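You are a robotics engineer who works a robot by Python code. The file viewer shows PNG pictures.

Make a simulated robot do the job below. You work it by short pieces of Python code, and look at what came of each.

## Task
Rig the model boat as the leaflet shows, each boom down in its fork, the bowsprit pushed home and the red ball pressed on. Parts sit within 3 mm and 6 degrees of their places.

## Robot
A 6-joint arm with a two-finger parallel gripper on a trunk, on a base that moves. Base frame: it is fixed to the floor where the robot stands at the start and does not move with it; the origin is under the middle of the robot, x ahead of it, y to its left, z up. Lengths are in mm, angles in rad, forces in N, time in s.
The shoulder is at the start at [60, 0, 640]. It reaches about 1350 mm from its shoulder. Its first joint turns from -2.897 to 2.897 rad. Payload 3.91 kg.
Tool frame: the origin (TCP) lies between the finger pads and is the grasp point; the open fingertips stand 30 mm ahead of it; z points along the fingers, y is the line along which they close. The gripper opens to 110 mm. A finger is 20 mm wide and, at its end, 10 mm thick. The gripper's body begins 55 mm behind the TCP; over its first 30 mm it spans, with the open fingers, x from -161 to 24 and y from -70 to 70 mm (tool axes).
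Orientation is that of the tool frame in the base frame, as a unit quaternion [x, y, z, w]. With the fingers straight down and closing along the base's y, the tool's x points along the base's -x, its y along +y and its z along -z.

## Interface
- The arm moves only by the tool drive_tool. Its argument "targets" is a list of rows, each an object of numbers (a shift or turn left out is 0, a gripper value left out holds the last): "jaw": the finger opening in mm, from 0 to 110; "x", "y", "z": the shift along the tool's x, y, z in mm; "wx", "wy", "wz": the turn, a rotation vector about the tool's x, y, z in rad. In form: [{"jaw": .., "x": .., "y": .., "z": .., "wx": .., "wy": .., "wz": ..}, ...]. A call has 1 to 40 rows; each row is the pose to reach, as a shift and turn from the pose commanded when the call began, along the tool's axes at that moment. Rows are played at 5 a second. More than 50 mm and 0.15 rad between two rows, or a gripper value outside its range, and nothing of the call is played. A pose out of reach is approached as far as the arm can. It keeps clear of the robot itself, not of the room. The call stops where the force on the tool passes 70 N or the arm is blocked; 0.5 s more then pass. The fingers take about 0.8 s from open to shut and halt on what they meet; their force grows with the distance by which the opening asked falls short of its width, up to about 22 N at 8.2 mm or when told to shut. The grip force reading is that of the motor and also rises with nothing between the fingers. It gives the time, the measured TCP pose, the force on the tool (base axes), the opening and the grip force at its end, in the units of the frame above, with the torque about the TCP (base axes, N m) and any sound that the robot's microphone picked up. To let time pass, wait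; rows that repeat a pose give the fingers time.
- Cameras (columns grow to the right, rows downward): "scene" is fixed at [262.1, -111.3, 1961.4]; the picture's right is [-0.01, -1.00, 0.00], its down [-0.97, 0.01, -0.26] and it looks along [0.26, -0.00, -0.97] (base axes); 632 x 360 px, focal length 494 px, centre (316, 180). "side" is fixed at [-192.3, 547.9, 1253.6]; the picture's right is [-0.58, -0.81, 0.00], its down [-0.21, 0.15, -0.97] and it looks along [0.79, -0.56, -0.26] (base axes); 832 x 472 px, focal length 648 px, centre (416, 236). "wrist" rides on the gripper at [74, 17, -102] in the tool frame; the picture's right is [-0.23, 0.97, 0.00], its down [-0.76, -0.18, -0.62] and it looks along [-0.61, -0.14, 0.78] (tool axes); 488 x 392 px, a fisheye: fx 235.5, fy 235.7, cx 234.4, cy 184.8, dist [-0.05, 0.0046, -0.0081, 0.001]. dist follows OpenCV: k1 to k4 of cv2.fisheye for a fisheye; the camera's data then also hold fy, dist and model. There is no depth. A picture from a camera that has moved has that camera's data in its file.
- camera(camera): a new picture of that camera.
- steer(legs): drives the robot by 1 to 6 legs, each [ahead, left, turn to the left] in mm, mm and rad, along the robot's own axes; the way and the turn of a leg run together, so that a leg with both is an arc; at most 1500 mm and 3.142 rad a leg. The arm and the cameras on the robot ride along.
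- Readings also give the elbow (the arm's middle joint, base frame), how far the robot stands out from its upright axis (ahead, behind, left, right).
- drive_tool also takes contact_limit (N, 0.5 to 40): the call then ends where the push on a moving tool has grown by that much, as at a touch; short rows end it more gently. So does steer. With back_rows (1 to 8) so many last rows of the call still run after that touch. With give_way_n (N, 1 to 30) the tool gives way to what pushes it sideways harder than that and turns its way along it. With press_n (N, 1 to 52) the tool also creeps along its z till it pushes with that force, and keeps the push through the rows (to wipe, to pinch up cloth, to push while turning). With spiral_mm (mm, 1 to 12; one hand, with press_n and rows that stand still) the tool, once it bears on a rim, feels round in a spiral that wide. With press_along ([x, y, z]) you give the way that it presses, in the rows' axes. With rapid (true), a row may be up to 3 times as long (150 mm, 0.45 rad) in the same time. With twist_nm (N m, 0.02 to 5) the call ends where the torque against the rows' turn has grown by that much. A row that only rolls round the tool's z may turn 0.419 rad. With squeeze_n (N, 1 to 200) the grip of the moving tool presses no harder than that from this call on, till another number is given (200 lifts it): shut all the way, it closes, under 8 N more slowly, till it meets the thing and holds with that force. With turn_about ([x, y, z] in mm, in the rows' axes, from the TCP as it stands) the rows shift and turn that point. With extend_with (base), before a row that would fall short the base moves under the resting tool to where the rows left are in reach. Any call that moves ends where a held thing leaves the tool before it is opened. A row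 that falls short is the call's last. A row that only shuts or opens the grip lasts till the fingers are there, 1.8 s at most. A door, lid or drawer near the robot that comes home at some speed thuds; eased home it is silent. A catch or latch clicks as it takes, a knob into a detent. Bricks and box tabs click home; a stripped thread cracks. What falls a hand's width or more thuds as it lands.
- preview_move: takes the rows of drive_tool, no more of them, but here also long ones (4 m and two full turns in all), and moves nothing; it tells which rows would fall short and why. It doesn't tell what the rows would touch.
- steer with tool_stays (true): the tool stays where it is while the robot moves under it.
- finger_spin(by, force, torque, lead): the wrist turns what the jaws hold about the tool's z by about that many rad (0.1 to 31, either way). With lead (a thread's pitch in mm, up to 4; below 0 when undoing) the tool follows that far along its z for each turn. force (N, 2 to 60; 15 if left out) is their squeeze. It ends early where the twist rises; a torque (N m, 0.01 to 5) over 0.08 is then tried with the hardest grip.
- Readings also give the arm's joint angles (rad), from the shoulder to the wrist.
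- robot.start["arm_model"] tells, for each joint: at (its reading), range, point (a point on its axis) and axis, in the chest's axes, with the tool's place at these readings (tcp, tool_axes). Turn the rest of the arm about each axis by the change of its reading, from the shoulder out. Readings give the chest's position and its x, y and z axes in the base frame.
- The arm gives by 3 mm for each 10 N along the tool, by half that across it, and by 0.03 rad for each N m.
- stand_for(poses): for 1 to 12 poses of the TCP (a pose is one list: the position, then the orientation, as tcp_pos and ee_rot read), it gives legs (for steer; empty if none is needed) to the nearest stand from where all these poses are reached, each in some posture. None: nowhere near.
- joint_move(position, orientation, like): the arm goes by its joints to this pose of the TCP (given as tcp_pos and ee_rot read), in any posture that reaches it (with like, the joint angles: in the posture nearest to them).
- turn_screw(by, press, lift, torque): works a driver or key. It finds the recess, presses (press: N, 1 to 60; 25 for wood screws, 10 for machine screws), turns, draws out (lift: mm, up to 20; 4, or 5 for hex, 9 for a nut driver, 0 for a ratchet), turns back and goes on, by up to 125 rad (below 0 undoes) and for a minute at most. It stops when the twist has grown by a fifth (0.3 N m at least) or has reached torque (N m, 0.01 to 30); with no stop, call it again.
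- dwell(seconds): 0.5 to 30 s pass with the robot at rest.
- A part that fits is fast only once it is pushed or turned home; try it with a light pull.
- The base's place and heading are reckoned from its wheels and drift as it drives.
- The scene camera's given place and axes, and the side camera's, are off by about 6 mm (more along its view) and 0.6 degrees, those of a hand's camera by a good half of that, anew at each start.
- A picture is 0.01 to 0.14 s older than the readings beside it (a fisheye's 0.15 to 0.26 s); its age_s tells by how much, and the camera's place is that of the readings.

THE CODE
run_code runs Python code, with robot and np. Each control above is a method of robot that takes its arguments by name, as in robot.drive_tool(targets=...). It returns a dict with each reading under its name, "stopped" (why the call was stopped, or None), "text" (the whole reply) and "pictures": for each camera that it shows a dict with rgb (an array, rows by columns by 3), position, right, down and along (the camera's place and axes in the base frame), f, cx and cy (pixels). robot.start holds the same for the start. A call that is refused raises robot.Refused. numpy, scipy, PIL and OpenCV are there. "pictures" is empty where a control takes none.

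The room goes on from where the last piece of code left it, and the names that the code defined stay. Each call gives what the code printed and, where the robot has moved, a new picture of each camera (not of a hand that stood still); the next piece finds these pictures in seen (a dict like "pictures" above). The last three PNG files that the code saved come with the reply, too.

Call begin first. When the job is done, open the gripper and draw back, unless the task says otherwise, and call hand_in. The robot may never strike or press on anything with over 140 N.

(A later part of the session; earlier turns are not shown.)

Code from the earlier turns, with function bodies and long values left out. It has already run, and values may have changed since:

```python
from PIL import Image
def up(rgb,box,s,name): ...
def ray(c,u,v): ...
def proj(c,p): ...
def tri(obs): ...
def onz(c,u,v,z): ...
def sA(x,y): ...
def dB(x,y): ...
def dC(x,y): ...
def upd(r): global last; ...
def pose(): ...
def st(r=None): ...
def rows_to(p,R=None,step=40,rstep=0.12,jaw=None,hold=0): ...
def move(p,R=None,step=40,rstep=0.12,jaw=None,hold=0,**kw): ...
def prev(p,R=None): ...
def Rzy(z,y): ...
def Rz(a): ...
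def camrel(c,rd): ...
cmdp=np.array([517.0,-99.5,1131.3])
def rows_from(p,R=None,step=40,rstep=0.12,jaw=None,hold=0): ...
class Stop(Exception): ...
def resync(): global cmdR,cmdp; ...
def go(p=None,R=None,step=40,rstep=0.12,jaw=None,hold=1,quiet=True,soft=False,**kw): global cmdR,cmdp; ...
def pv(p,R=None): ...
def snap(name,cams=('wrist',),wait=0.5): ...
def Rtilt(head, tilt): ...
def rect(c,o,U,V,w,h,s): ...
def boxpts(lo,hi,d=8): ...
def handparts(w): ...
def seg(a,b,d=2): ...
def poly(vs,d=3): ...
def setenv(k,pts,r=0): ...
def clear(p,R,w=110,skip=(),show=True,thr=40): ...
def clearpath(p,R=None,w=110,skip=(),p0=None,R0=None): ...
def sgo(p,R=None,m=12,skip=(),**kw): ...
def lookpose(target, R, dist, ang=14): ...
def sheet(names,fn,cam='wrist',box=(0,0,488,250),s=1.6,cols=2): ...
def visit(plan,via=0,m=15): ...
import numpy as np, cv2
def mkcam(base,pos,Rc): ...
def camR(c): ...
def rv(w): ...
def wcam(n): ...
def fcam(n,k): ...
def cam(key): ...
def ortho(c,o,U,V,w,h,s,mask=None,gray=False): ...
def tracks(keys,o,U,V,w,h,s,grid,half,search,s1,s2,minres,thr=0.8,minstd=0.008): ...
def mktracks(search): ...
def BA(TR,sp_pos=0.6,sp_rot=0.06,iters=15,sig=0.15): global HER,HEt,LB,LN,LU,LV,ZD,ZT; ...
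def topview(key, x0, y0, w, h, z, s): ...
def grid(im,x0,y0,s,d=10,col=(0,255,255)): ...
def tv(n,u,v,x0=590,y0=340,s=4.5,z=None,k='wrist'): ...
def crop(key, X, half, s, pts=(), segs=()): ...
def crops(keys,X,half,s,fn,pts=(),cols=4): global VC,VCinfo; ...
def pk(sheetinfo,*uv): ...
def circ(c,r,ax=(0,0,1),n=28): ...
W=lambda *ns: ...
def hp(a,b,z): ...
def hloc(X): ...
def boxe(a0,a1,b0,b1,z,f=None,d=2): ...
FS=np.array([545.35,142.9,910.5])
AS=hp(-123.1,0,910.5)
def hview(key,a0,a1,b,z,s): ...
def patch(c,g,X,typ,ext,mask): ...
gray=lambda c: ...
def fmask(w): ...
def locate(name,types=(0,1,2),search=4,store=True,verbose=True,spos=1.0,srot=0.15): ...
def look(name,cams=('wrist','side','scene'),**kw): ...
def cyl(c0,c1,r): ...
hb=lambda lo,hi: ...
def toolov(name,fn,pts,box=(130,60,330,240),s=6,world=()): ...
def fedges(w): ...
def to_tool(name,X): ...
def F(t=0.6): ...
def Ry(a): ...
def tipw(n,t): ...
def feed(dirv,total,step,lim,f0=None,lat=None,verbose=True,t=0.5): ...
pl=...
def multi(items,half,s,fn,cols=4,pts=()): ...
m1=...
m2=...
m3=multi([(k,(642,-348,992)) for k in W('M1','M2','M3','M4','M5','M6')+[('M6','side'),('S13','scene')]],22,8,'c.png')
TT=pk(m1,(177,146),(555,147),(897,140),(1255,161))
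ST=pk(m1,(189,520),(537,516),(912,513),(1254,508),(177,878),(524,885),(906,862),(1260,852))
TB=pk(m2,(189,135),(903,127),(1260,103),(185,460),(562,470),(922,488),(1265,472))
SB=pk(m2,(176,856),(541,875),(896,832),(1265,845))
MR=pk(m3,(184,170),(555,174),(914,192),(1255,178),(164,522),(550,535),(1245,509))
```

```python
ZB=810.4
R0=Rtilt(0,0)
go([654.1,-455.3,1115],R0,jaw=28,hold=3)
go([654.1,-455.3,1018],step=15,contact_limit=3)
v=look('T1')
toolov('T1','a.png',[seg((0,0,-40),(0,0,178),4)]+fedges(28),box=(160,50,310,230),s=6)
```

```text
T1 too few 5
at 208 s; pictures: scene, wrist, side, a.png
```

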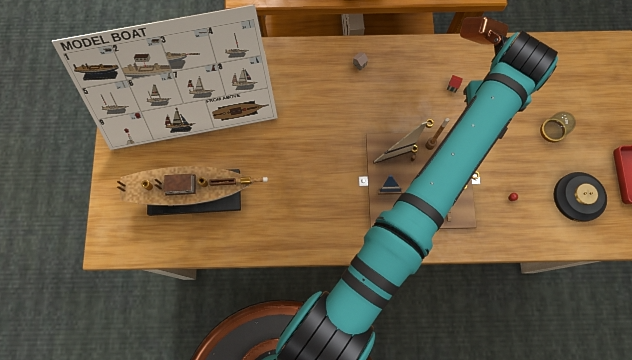

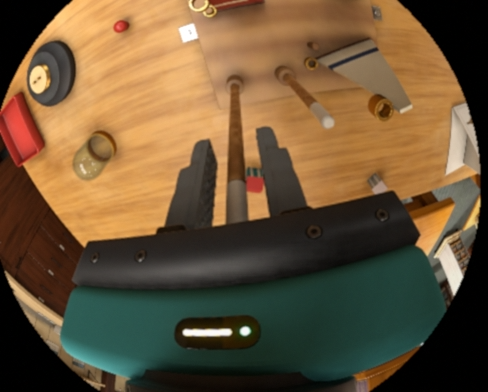

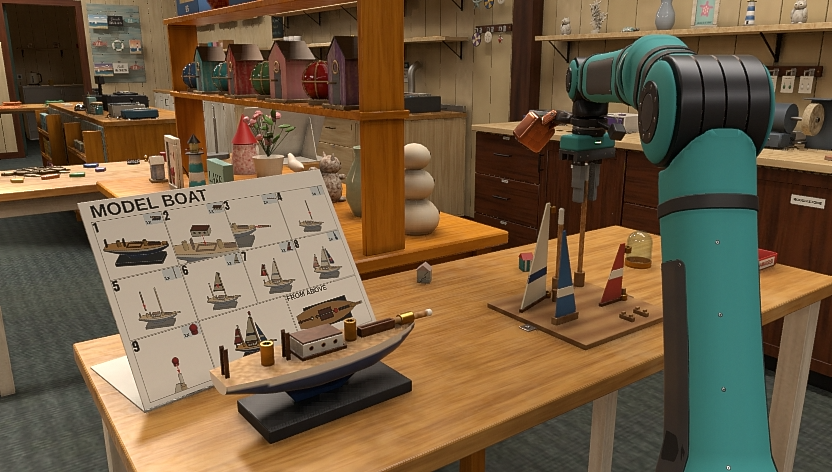

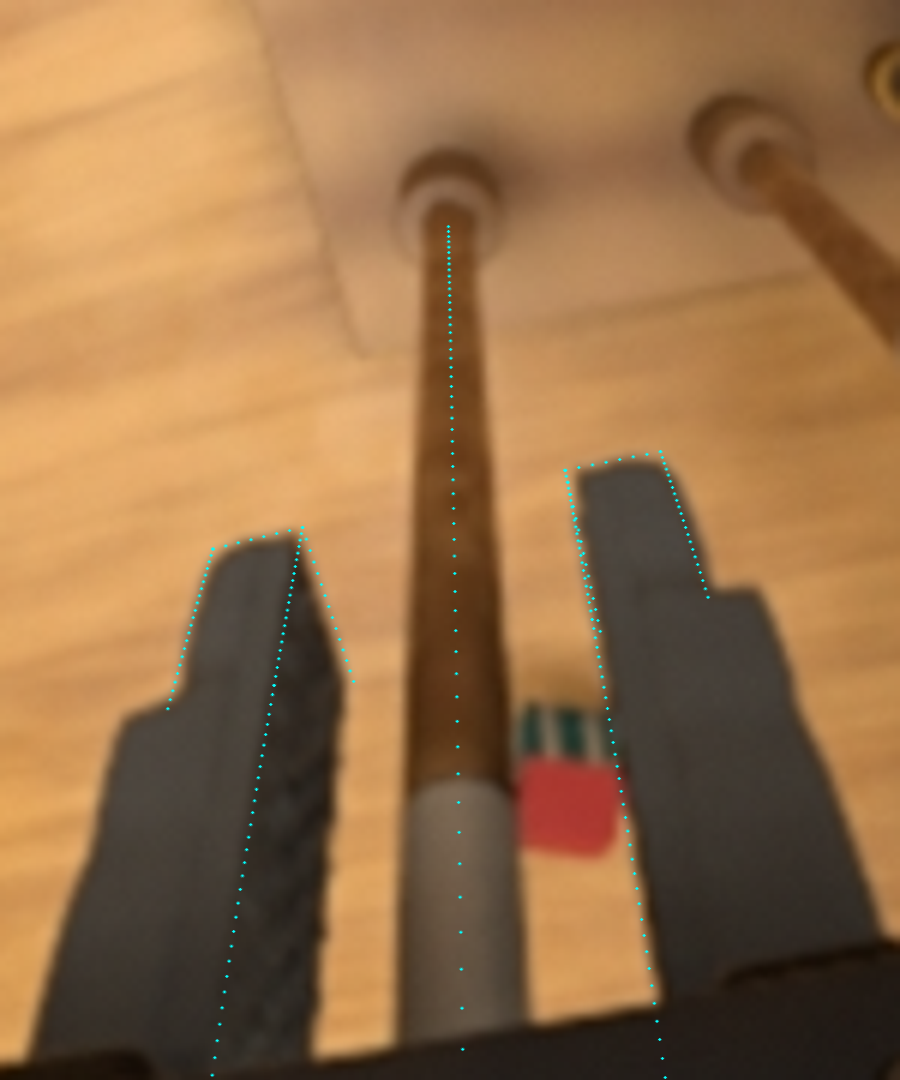

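```python
f0=F(1)
go(jaw=0,hold=6,squeeze_n=20,quiet=False)
print(F()-f0)
snap('T2')
feed((0,0,1),8,2,5,f0)
go(cmdp+[0,0,32],step=5,contact_limit=5)
print(F(1.5)-f0)
go(cmdp+[0,0,90],step=20)
v=snap('T3',('wrist','side','scene'))
MT=np.array([0,0,207.6])
Image.fromarray(np.hstack([toolov(n,None,[circ(MT,4.5,n=12)],box=(205,55,265,135),s=12) for n in ('T2','T3')])).save('a.png')
```

```text
err [ 1.8 -1.7 -0.6] [-0.11  0.23  0.  ]
t 210.5 pos [655.9, -457.0, 1017.4] q [0.0, 1.0, -0.001, -0.002] F [-0.6, 0.4, 1.0] T [0.02, -0.03, 0.01] w 9.4 ff 22.2 stop None
    mean force: [-0.02, -0.04, 1.15]
    joints allow a turn about the tool's z of: [3.665, -2.269]
[-0.07 -0.42  1.31]
2.0 [ 654.1 -455.3 1020. ] F [-0.1 -0.5 -0.2] ax 0.2 T [-0.02, 0.0, 0.0] []
4.0 [ 654.1 -455.3 1022. ] F [-0.2 -0.5  0.2] ax -0.2 T [-0.02, 0.0, 0.0] []
6.0 [ 654.1 -455.3 1024. ] F [ 0.1 -0.3 -0.5] ax 0.5 T [0.03, 0.01, 0.01] []
8.0 [ 654.1 -455.3 1026. ] F [-0.3 -0.1  0.3] ax -0.3 T [0.01, 0.0, -0.02] []
[-0.24 -0.1   0.12]
at 221 s; pictures: scene, wrist, side, a.png
```

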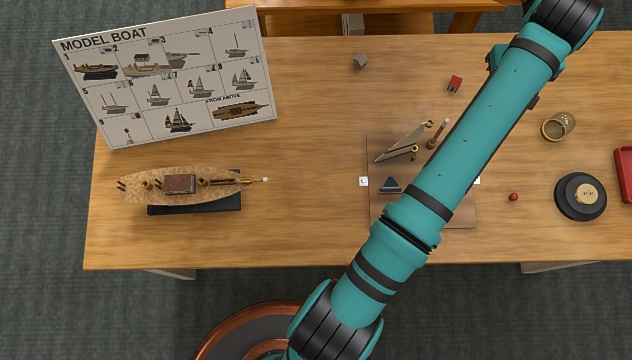

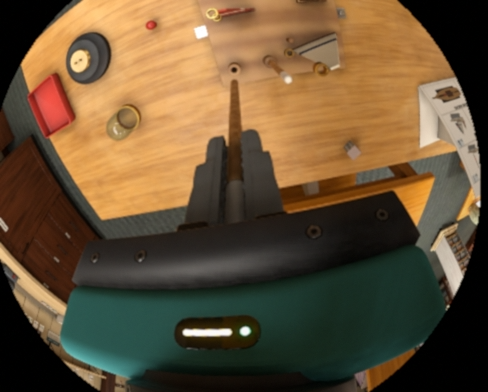

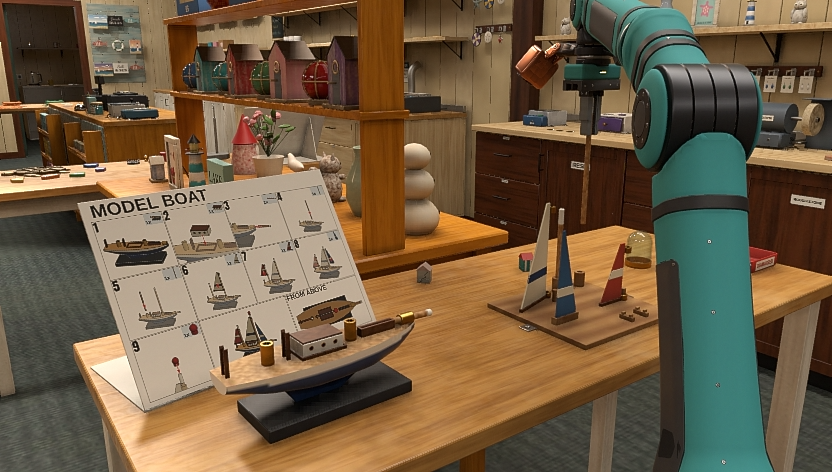

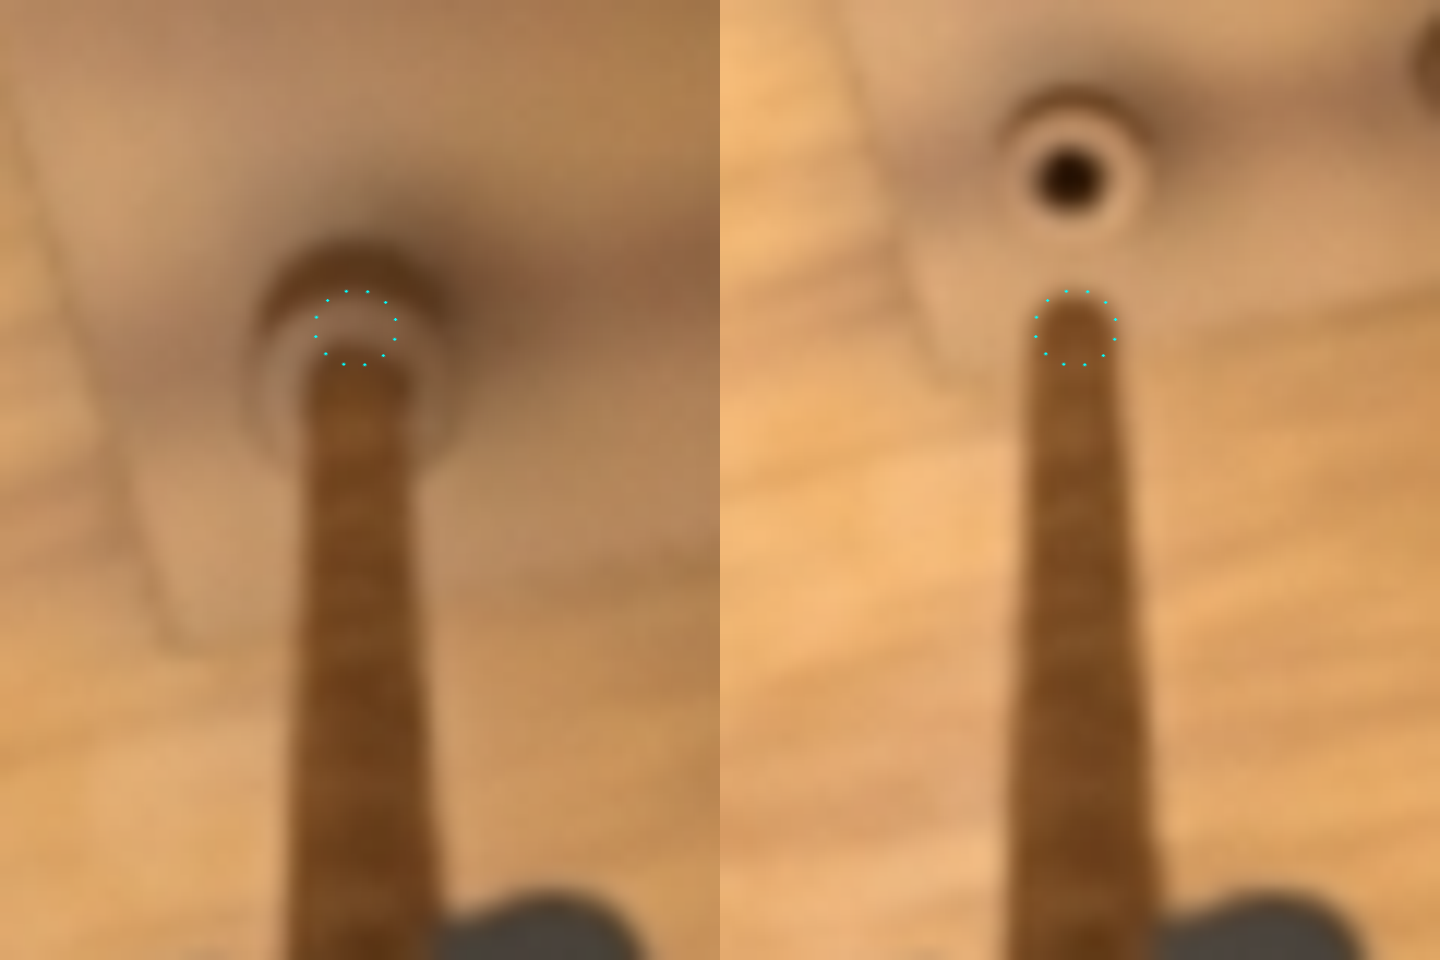

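```python
setenv('mastT',None)
MT=np.array([-0.4,-0.2,207.6])
go([600,-510,1170],step=30);go([440,-480,1170],step=30);go([440,-100,1170],step=35)
pm=np.array([545.25,142.9,910.5+12])-R0@MT
go([pm[0],pm[1],1170],step=35)
v=look('T4')
go(pm,step=10,contact_limit=3)
v=look('T5');print(hloc(tipw('T5',MT)))
crops([('T5','wrist'),('T5','side')],FS+[0,0,5],22,16,'a.png',[circ(FS,8.2),circ(tipw('T5',MT),4.7,n=12)],cols=2)
```

```text
T4 inl [(47, 47), (129, 142), (30, 30)] dp [-0.81 -0.08  0.28] dr [ 0.01 -0.05 -0.01] sd [0.3  0.31 0.23]
T5 inl [(39, 39), (124, 138), (31, 32)] dp [-0.66 -0.01  0.12] dr [ 0.   -0.03 -0.01] sd [0.24 0.25 0.2 ]
[ -0.03  -0.67 922.62]
at 234 s; pictures: scene, wrist, side, a.png
```

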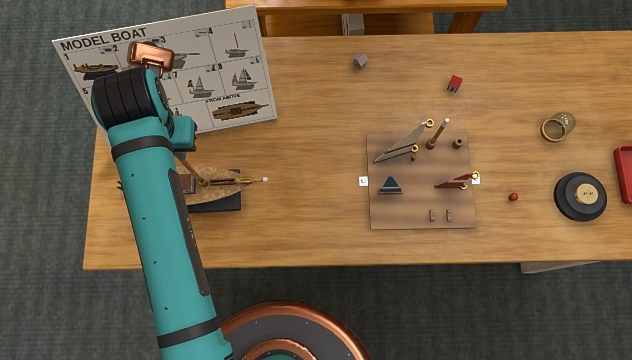

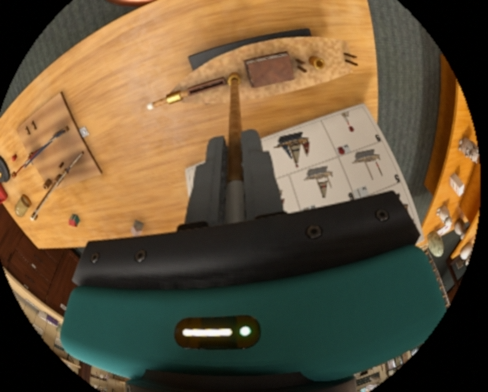

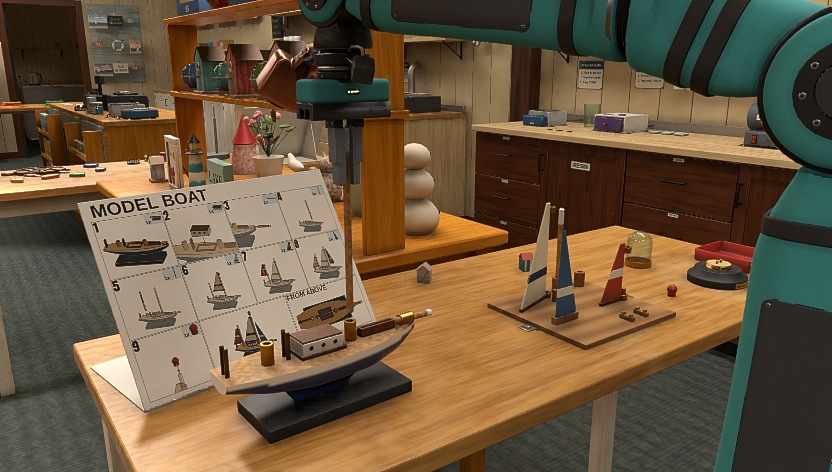

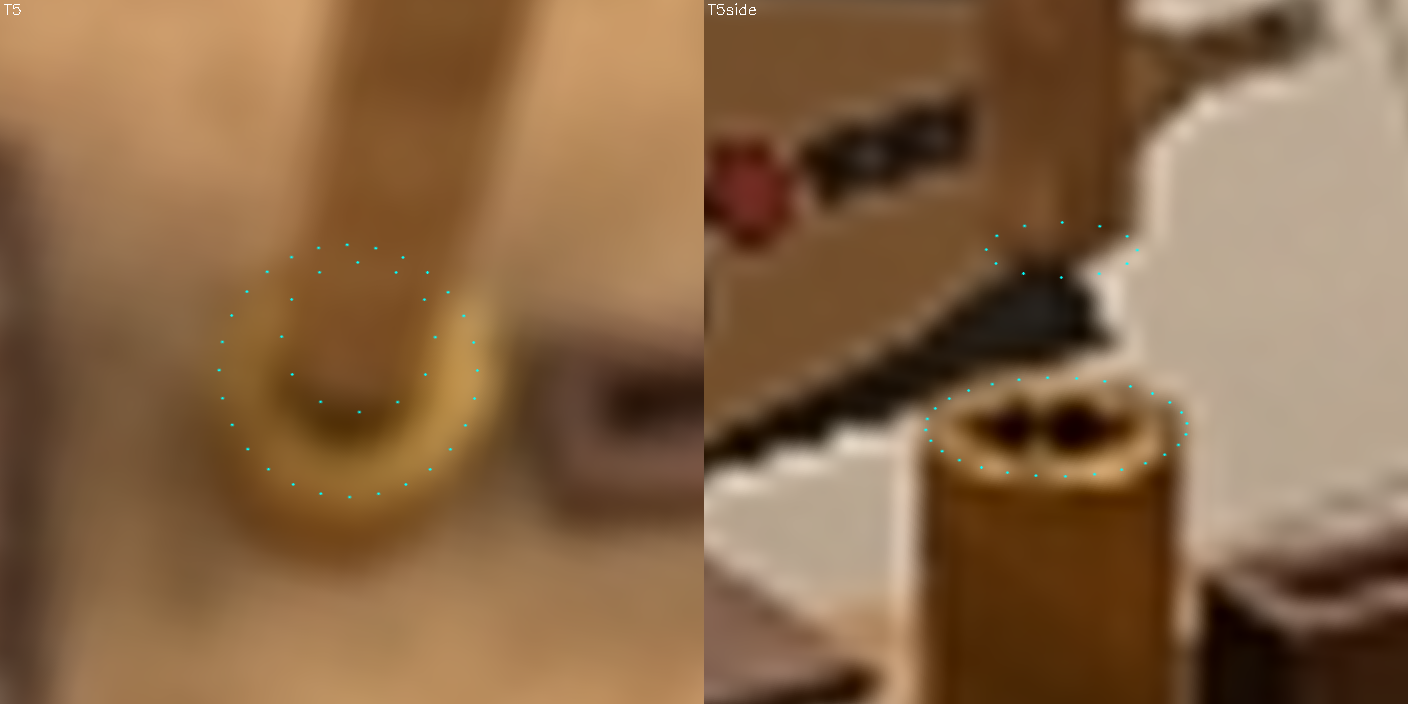

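```python
go(cmdp+[0.55,0.1,-9],step=3)
v=look('T6');print(hloc(tipw('T6',MT)))
f0=F(1.5)
feed((0,0,-1),9,1.0,2,f0)
v=look('T7');print(hloc(tipw('T7',MT)))
crops([('T6','wrist'),('T6','side'),('T7','wrist'),('T7','side')],FS+[0,0,2],20,14,'a.png',[circ(FS,8.2)],cols=2)
```

```text
T6 inl [(37, 37), (123, 138), (32, 33)] dp [ 0.23  0.09 -0.41] dr [-0.01 -0.03 -0.01] sd [0.23 0.24 0.19]
[ -0.12   0.79 913.09]
1.0 [ 545.4  143.2 1120.1] F [-0.3 -0.   0.2] ax 0.2 T [0.0, 0.01, 0.01] []
2.0 [ 545.4  143.2 1119.1] F [-0.3 -0.   0.2] ax 0.2 T [0.02, 0.01, -0.01] []
3.0 [ 545.4  143.2 1118.1] F [-0.3 -0.   0.2] ax 0.2 T [-0.04, 0.01, 0.01] []
4.0 [ 545.4  143.2 1117.1] F [ 0.   0.1 -0.2] ax -0.2 T [0.03, 0.01, -0.03] []
5.0 [ 545.4  143.2 1116.1] F [-0.5  0.   0.2] ax 0.2 T [-0.02, 0.01, -0.01] []
6.0 [ 545.4  143.2 1115.1] F [-0.   0.1  0.1] ax 0.1 T [0.01, -0.01, 0.01] []
7.0 [ 545.4  143.2 1114.1] F [-0.   0.2  0. ] ax 0.0 T [0.03, 0.04, -0.02] []
8.0 [ 545.4  143.2 1113.1] F [-0.3  0.  -0.3] ax -0.3 T [0.02, -0.01, -0.01] []
9.0 [ 545.4  143.2 1112.1] F [0.1 0.3 0.1] ax 0.1 T [0.01, -0.03, -0.02] []
T7 inl [(37, 37), (125, 145), (33, 33)] dp [-0.38 -0.83  0.19] dr [ 0.06 -0.08 -0.01] sd [0.22 0.23 0.18]
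[  0.54   0.33 904.69]
at 246 s; pictures: scene, wrist, side, a.png
```

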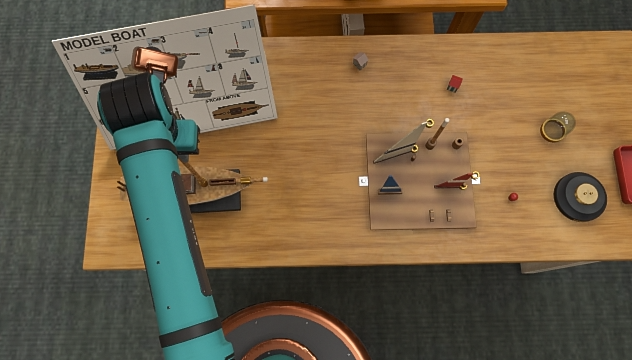

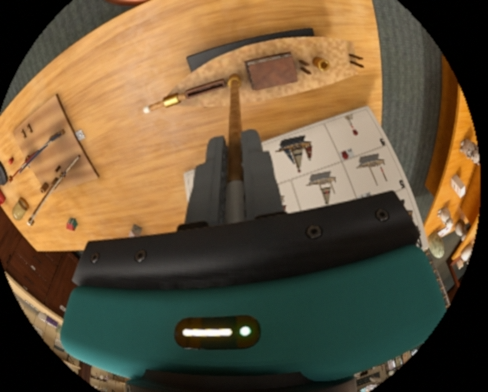

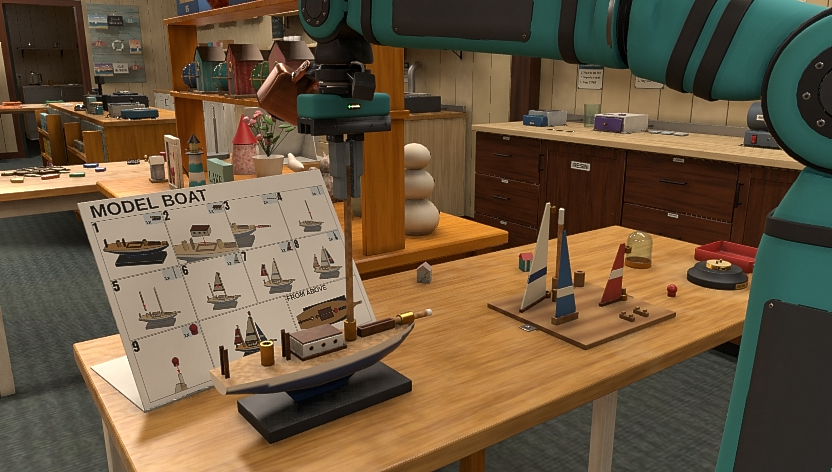

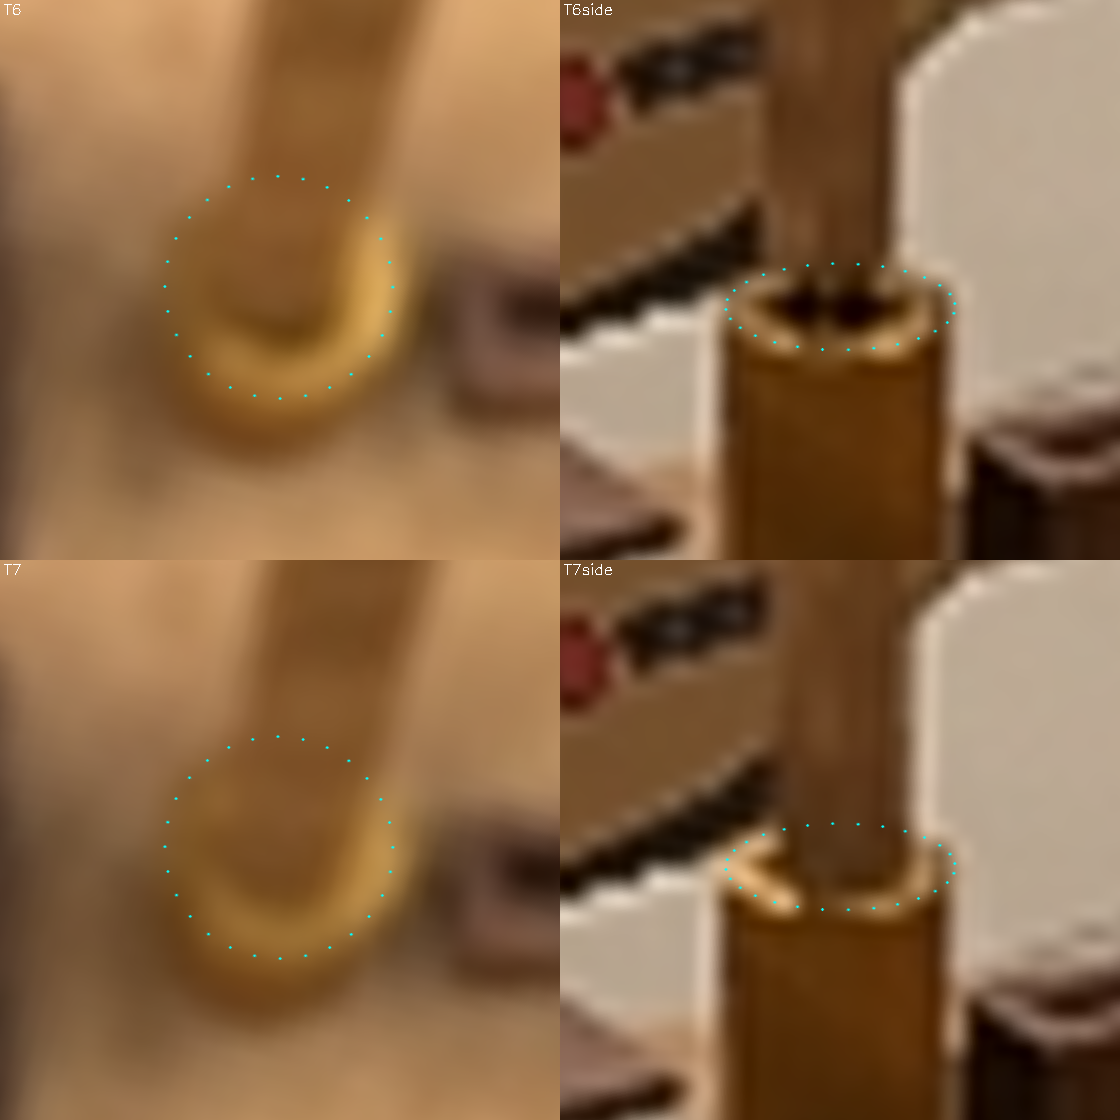

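```python
feed((0,0,-1),18,3,3,f0)
feed((0,0,-1),10,1,6,f0)
v=look('T8');print(hloc(tipw('T8',MT)))
```

```text
3.0 [ 545.4  143.2 1109.1] F [-0.2  0.2  0.1] ax 0.1 T [0.06, -0.01, 0.02] []
6.0 [ 545.4  143.2 1106.1] F [-0.3  0.1  0.2] ax 0.2 T [-0.02, -0.02, 0.0] []
9.0 [ 545.4  143.2 1103.1] F [-0.5  0.2 -0.4] ax -0.4 T [0.03, -0.02, 0.0] []
12.0 [ 545.4  143.2 1100.1] F [0.2 0.4 0.1] ax 0.1 T [0.03, 0.01, -0.02] []
15.0 [ 545.4  143.2 1097.1] F [-0.5 -0.3 -0.5] ax -0.5 T [-0.01, 0.01, 0.03] []
18.0 [ 545.4  143.2 1094.1] F [0.2 0.2 0.4] ax 0.4 T [0.01, 0.03, 0.01] []
1.0 [ 545.4  143.2 1093.1] F [-0.  -0.  -0.3] ax -0.3 T [0.01, 0.02, 0.0] []
2.0 [ 545.4  143.2 1092.1] F [-0.1  0.2 -0.1] ax -0.1 T [0.03, 0.02, -0.01] []
3.0 [ 545.4  143.2 1091.1] F [-0.1 -0.   0.1] ax 0.1 T [-0.02, -0.02, 0.02] []
4.0 [ 545.4  143.2 1090.1] F [-0.3  0.2 -0.3] ax -0.3 T [-0.01, -0.04, -0.02] []
5.0 [ 545.4  143.2 1089.1] F [-0.1 -0.3  0.7] ax 0.7 T [0.0, -0.02, 0.01] []
6.0 [ 545.4  143.2 1088.1] F [0.1 0.7 2.8] ax 2.8 T [0.07, 0.01, 0.03] []
7.0 [ 545.4  143.2 1087.1] F [-0.3 -0.4  5.4] ax 5.4 T [0.02, 0.0, 0.01] []
8.0 [ 545.4  143.2 1086.1] F [-0.2  0.4  7.8] ax 7.8 T [0.03, 0.0, 0.03] []
T8 inl [(35, 35), (119, 143), (33, 35)] dp [-0.43 -0.47  3.14] dr [ 0.08 -0.09 -0.01] sd [0.19 0.2  0.17]
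[  0.11   0.34 881.64]
at 261 s; pictures: scene, wrist, side
```

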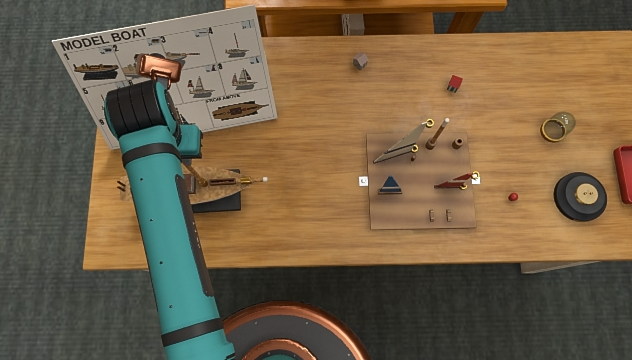

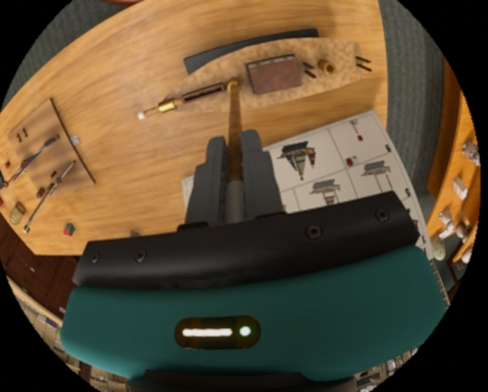

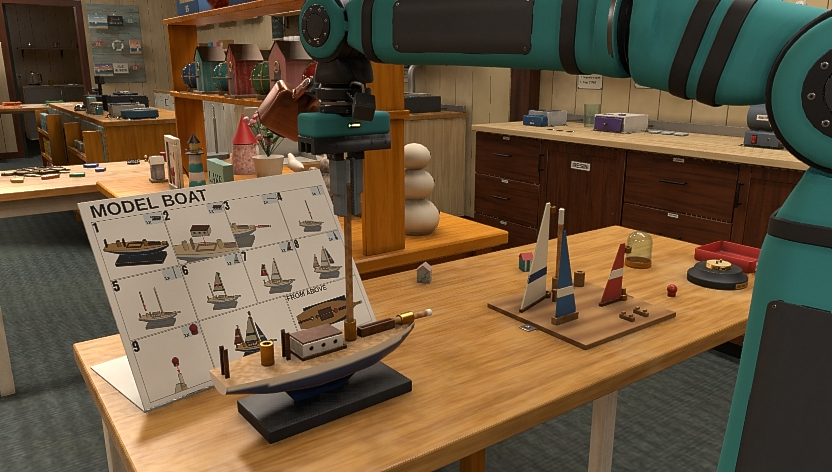

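```python
go(cmdp+[0,0,2.8]);go(jaw=30,hold=4);go(cmdp+[0,0,100],step=20)
v=look('T9')
setenv('mastT',cyl(hp(0,0,882),hp(0,0,1131),5))
setenv('main',np.vstack([poly([(612.5,-252,812),(641.7,-343,812),(641.7,-343,1000),(638,-331,1000)],2),cyl((643.8,-351,812),(643.8,-351,820),6),cyl((643.8,-350.7,981),(643.8,-350.7,991),6)]),2.5)
Rm=Rtilt(-90,0)
sgo([560,-100,1200],R0)
sgo([653.8,-390.8,1100],Rm)
clear(np.array([653.8,-390.8,957]),Rm,26,skip=('mastS',))
go([653.8,-390.8,1030],jaw=26)
v=look('U0')
go([653.8,-390.8,957],step=12,contact_limit=3)
v=look('U1')
toolov('U1','a.png',[seg((0,0,-22),(0,0,118),4)]+fedges(26),box=(160,50,310,230),s=6)
```

```text
T9 inl [(61, 61), (124, 138), (26, 26)] dp [-0.49 -0.33  0.56] dr [-0.02  0.03  0.  ] sd [0.32 0.33 0.24]
[(19.8, 'fing', 'main'), (20.5, 'body', 'main')]
U0 too few 1
U1 too few 0
at 277 s; pictures: scene, wrist, side, a.png
```

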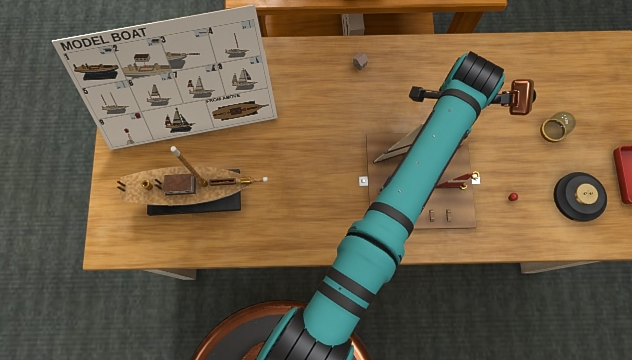

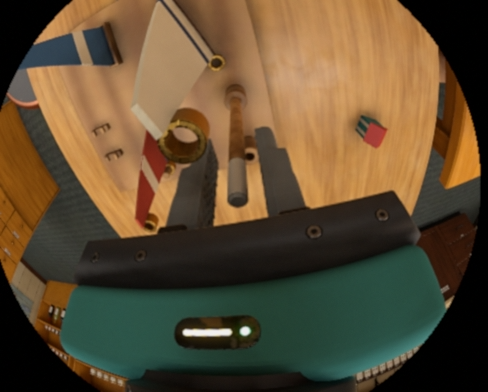

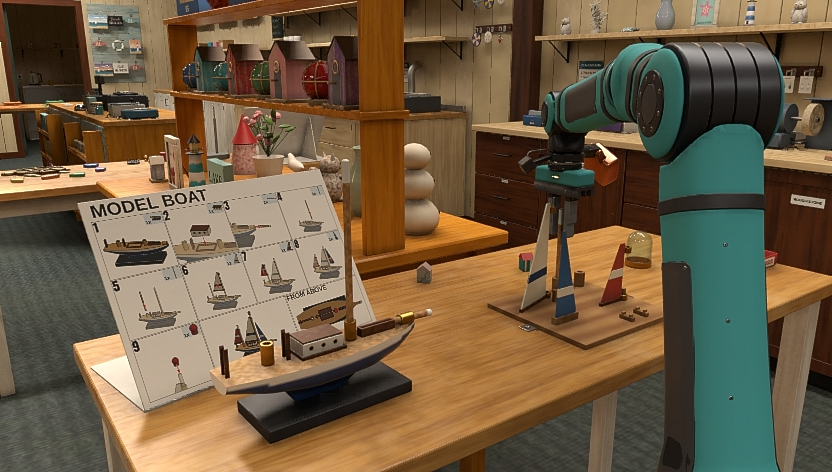

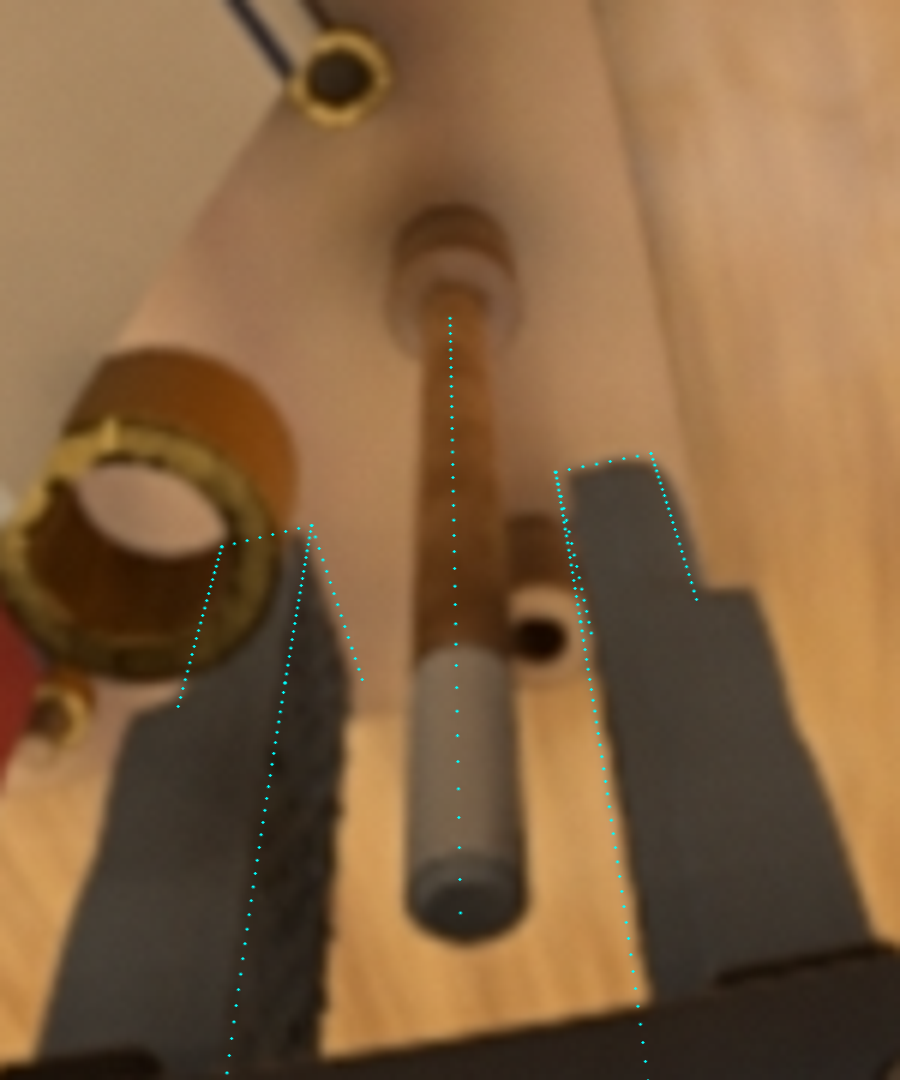

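```python
go(cmdp+[0.5,0,0])
f0=F(1)
go(jaw=0,hold=6,squeeze_n=20,quiet=False)
snap('U2')
feed((0,0,1),6,2,5,f0)
go(cmdp+[0,0,32],step=5,contact_limit=5)
go(cmdp+[0,-20,175],step=25)
v=snap('U3',('wrist','side','scene'))
MS=np.array([0,0,957-810.4-0.5])
Image.fromarray(np.hstack([toolov(n,None,[circ(MS,4.5,n=12)],box=(205,65,265,145),s=12) for n in ('U2','U3')])).save('a.png')
```

```text
err [-0.6 -1.7  0.3] [-0.08  0.08 -0.16]
t 279.9 pos [653.7, -392.5, 957.3] q [0.708, 0.706, -0.001, 0.0] F [0.7, 0.1, 0.3] T [0.02, -0.1, 0.04] w 9.3 ff 22.2 stop None
    mean force: [0.68, 0.21, 0.1]
    joints allow a turn about the tool's z of: [1.92, -3.84]
2.0 [ 654.3 -390.8  959. ] F [ 0.3 -0.1  0.4] ax -0.4 T [-0.05, -0.07, 0.0] []
4.0 [ 654.3 -390.8  961. ] F [ 0.2 -0.1 -0.4] ax 0.5 T [-0.01, -0.07, 0.02] []
6.0 [ 654.3 -390.8  963. ] F [ 0.4 -0.3 -0.3] ax 0.3 T [-0.02, -0.07, 0.0] []
at 288 s; pictures: scene, wrist, side, a.png
```

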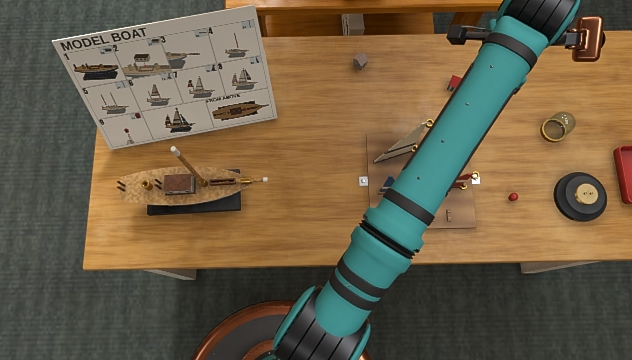

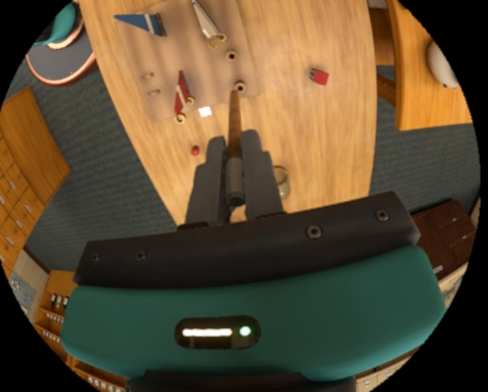

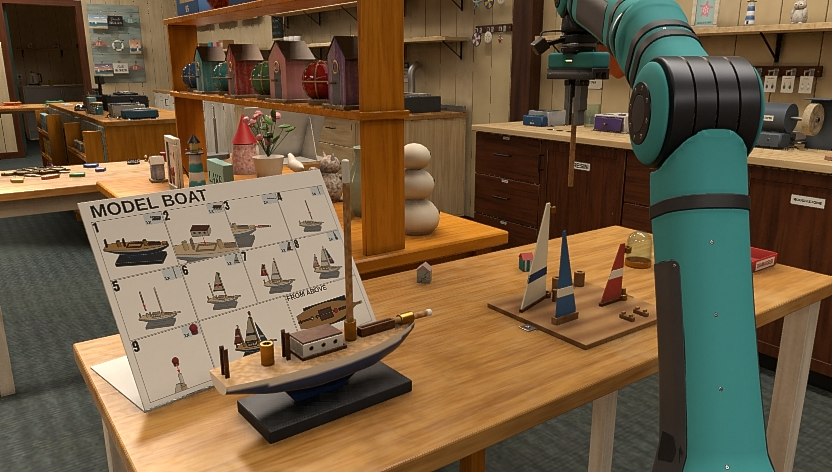

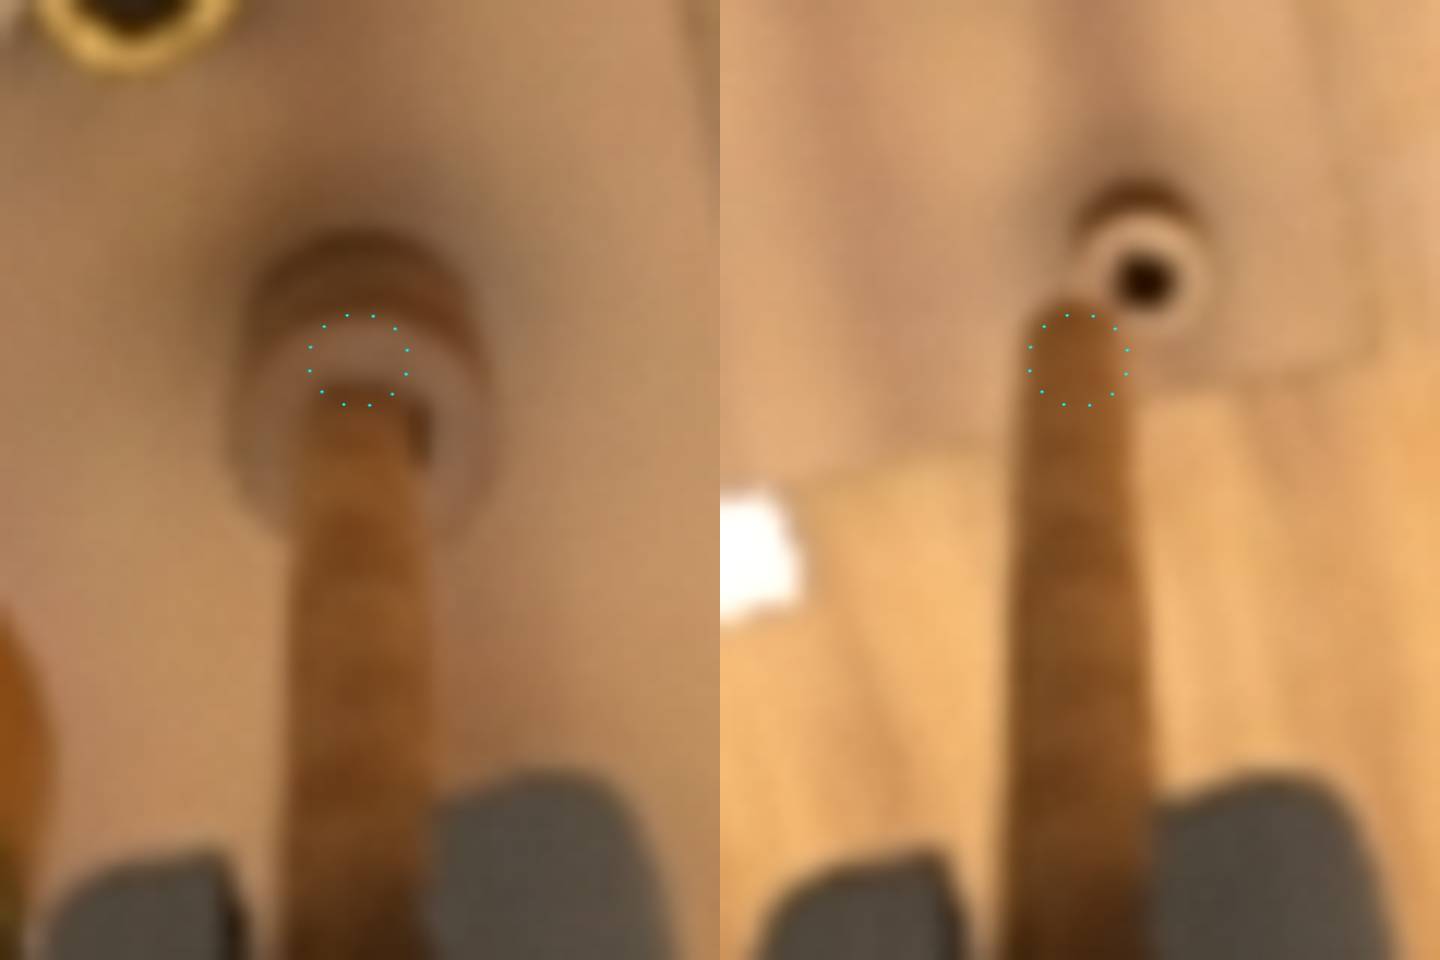

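```python
setenv('mastS',None)
MS=np.array([1.4,-0.1,146.1])
sgo([460,-410,1175],Rtilt(-45,0),step=30);sgo([440,0,1175],R0,step=35);sgo([440,266,1175],step=35)
pm=np.array([539.8,265.9,910.5+12])-R0@MS
sgo([pm[0],pm[1],1130],step=25)
v=look('U4')
sgo(pm,step=10,contact_limit=3)
v=look('U5');print(hloc(tipw('U5',MS)))
crops([('U5','wrist'),('U5','side')],AS+[0,0,5],22,16,'a.png',[circ(AS,8.2),circ(tipw('U5',MS),4.7,n=12)],cols=2)
```

```text
U4 inl [(38, 38), (101, 130), (17, 17)] dp [-0.7  -0.9   0.76] dr [0.09 0.   0.14] sd [0.24 0.28 0.24]
U5 inl [(26, 26), (104, 134), (14, 15)] dp [ 0.15 -0.8   0.34] dr [0.08 0.   0.13] sd [0.17 0.2  0.19]
[-122.54    0.26  922.84]
at 302 s; pictures: scene, wrist, side, a.png
```

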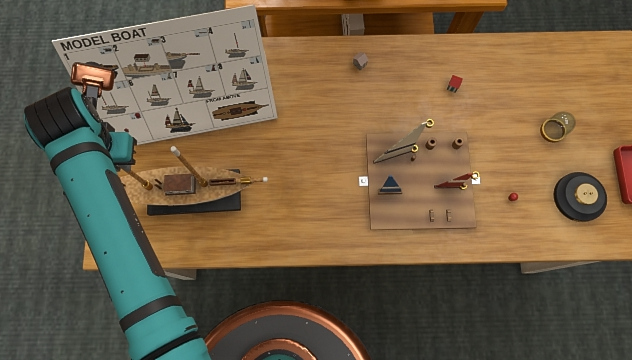

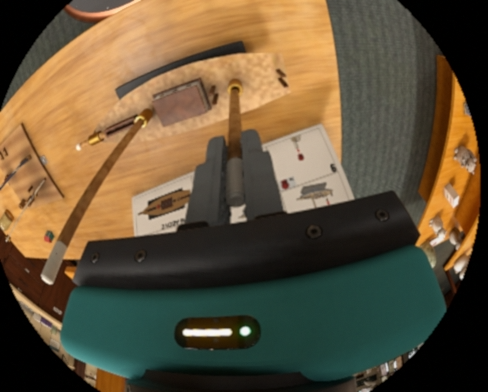

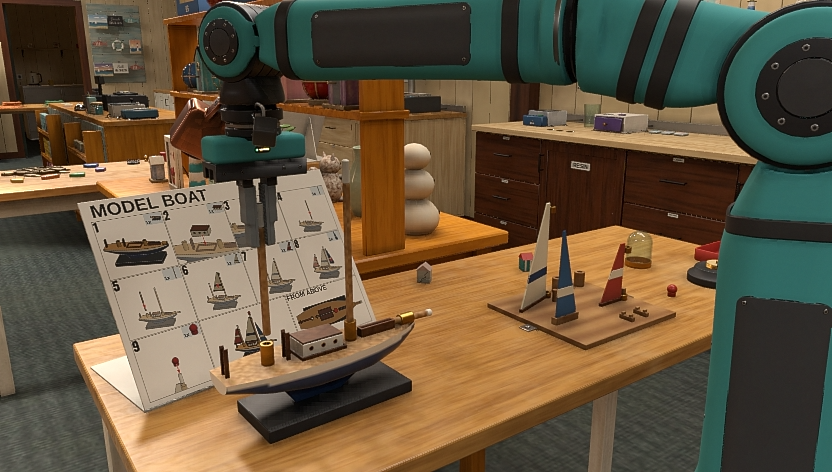

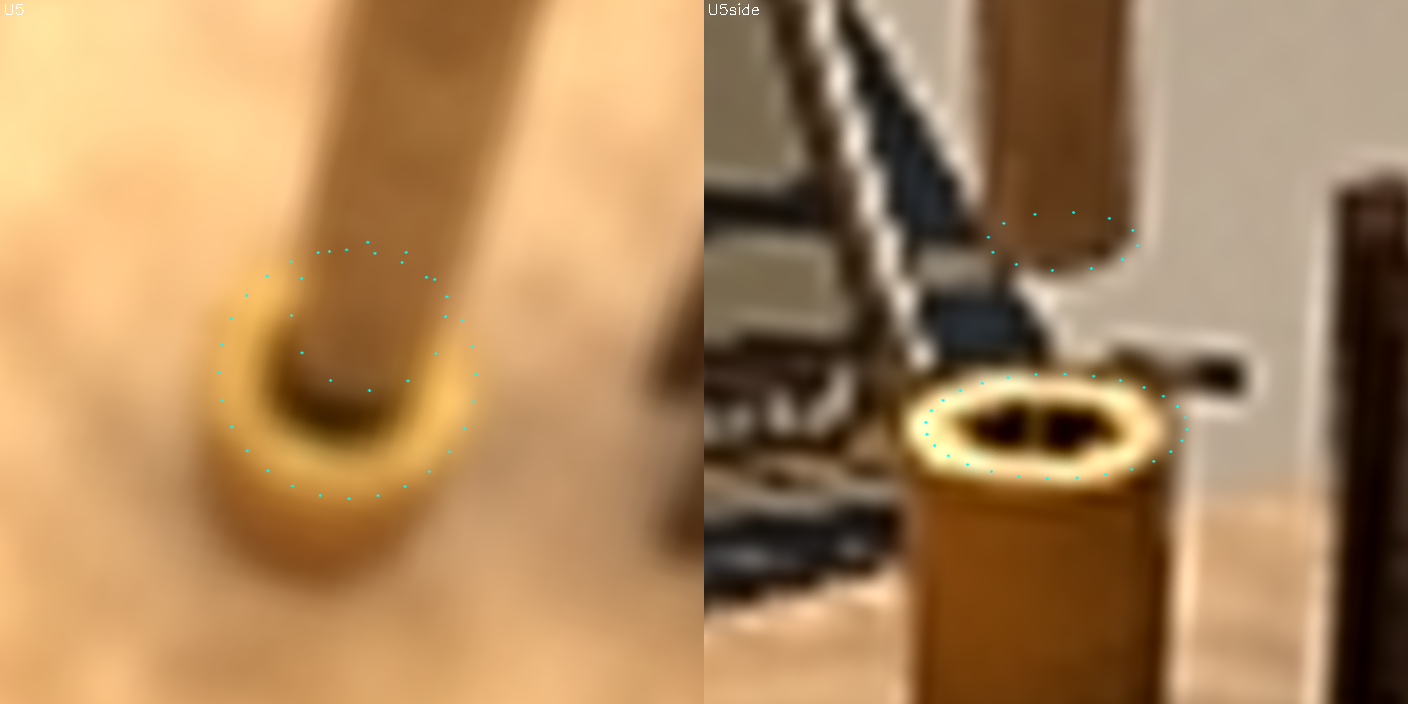

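```python
go(cmdp+[0.1,0.8,-9.5],step=3)
v=look('U6');print(hloc(tipw('U6',MS)))
f0=F(1.5)
s,f=feed((0,0,-1),8,1.0,2,f0)
v=look('U7');print(hloc(tipw('U7',MS)))
crops([('U6','wrist'),('U6','side'),('U7','wrist'),('U7','side')],AS+[0,0,2],20,14,'a.png',[circ(AS,8.2)],cols=2)
```

```text
U6 inl [(26, 26), (105, 133), (13, 15)] dp [ 0.28 -0.16  0.27] dr [0.1  0.03 0.14] sd [0.16 0.19 0.18]
[-124.01    0.49  913.27]
1.0 [ 541.3  266.8 1058.1] F [-0.1  0.  -0.4] ax -0.4 T [-0.02, -0.03, 0.02] []
2.0 [ 541.3  266.8 1057.1] F [ 0.1 -0.   0.1] ax 0.1 T [-0.03, -0.03, -0.03] []
3.0 [ 541.3  266.8 1056.1] F [0.3 0.1 0.2] ax 0.2 T [-0.01, -0.02, 0.02] []
4.0 [ 541.3  266.8 1055.1] F [-0.4  0.2 -0.1] ax -0.1 T [0.0, 0.02, 0.04] []
5.0 [ 541.3  266.8 1054.1] F [-0.3  0.2 -0.3] ax -0.3 T [0.04, 0.06, -0.02] []
6.0 [ 541.3  266.8 1053.1] F [ 0.2 -0.  -0.1] ax -0.1 T [-0.01, 0.0, 0.01] []
7.0 [ 541.3  266.8 1052.1] F [ 0.1  0.2 -0.1] ax -0.1 T [0.01, 0.01, 0.0] []
8.0 [ 541.3  266.8 1051.1] F [ 0.1 -0.6  0.2] ax 0.2 T [-0.01, 0.03, 0.0] []
U7 inl [(23, 23), (102, 127), (13, 14)] dp [-0.21 -0.6   0.79] dr [0.09 0.04 0.14] sd [0.15 0.19 0.19]
[-123.56   -0.05  905.79]
at 313 s; pictures: scene, wrist, side, a.png
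```

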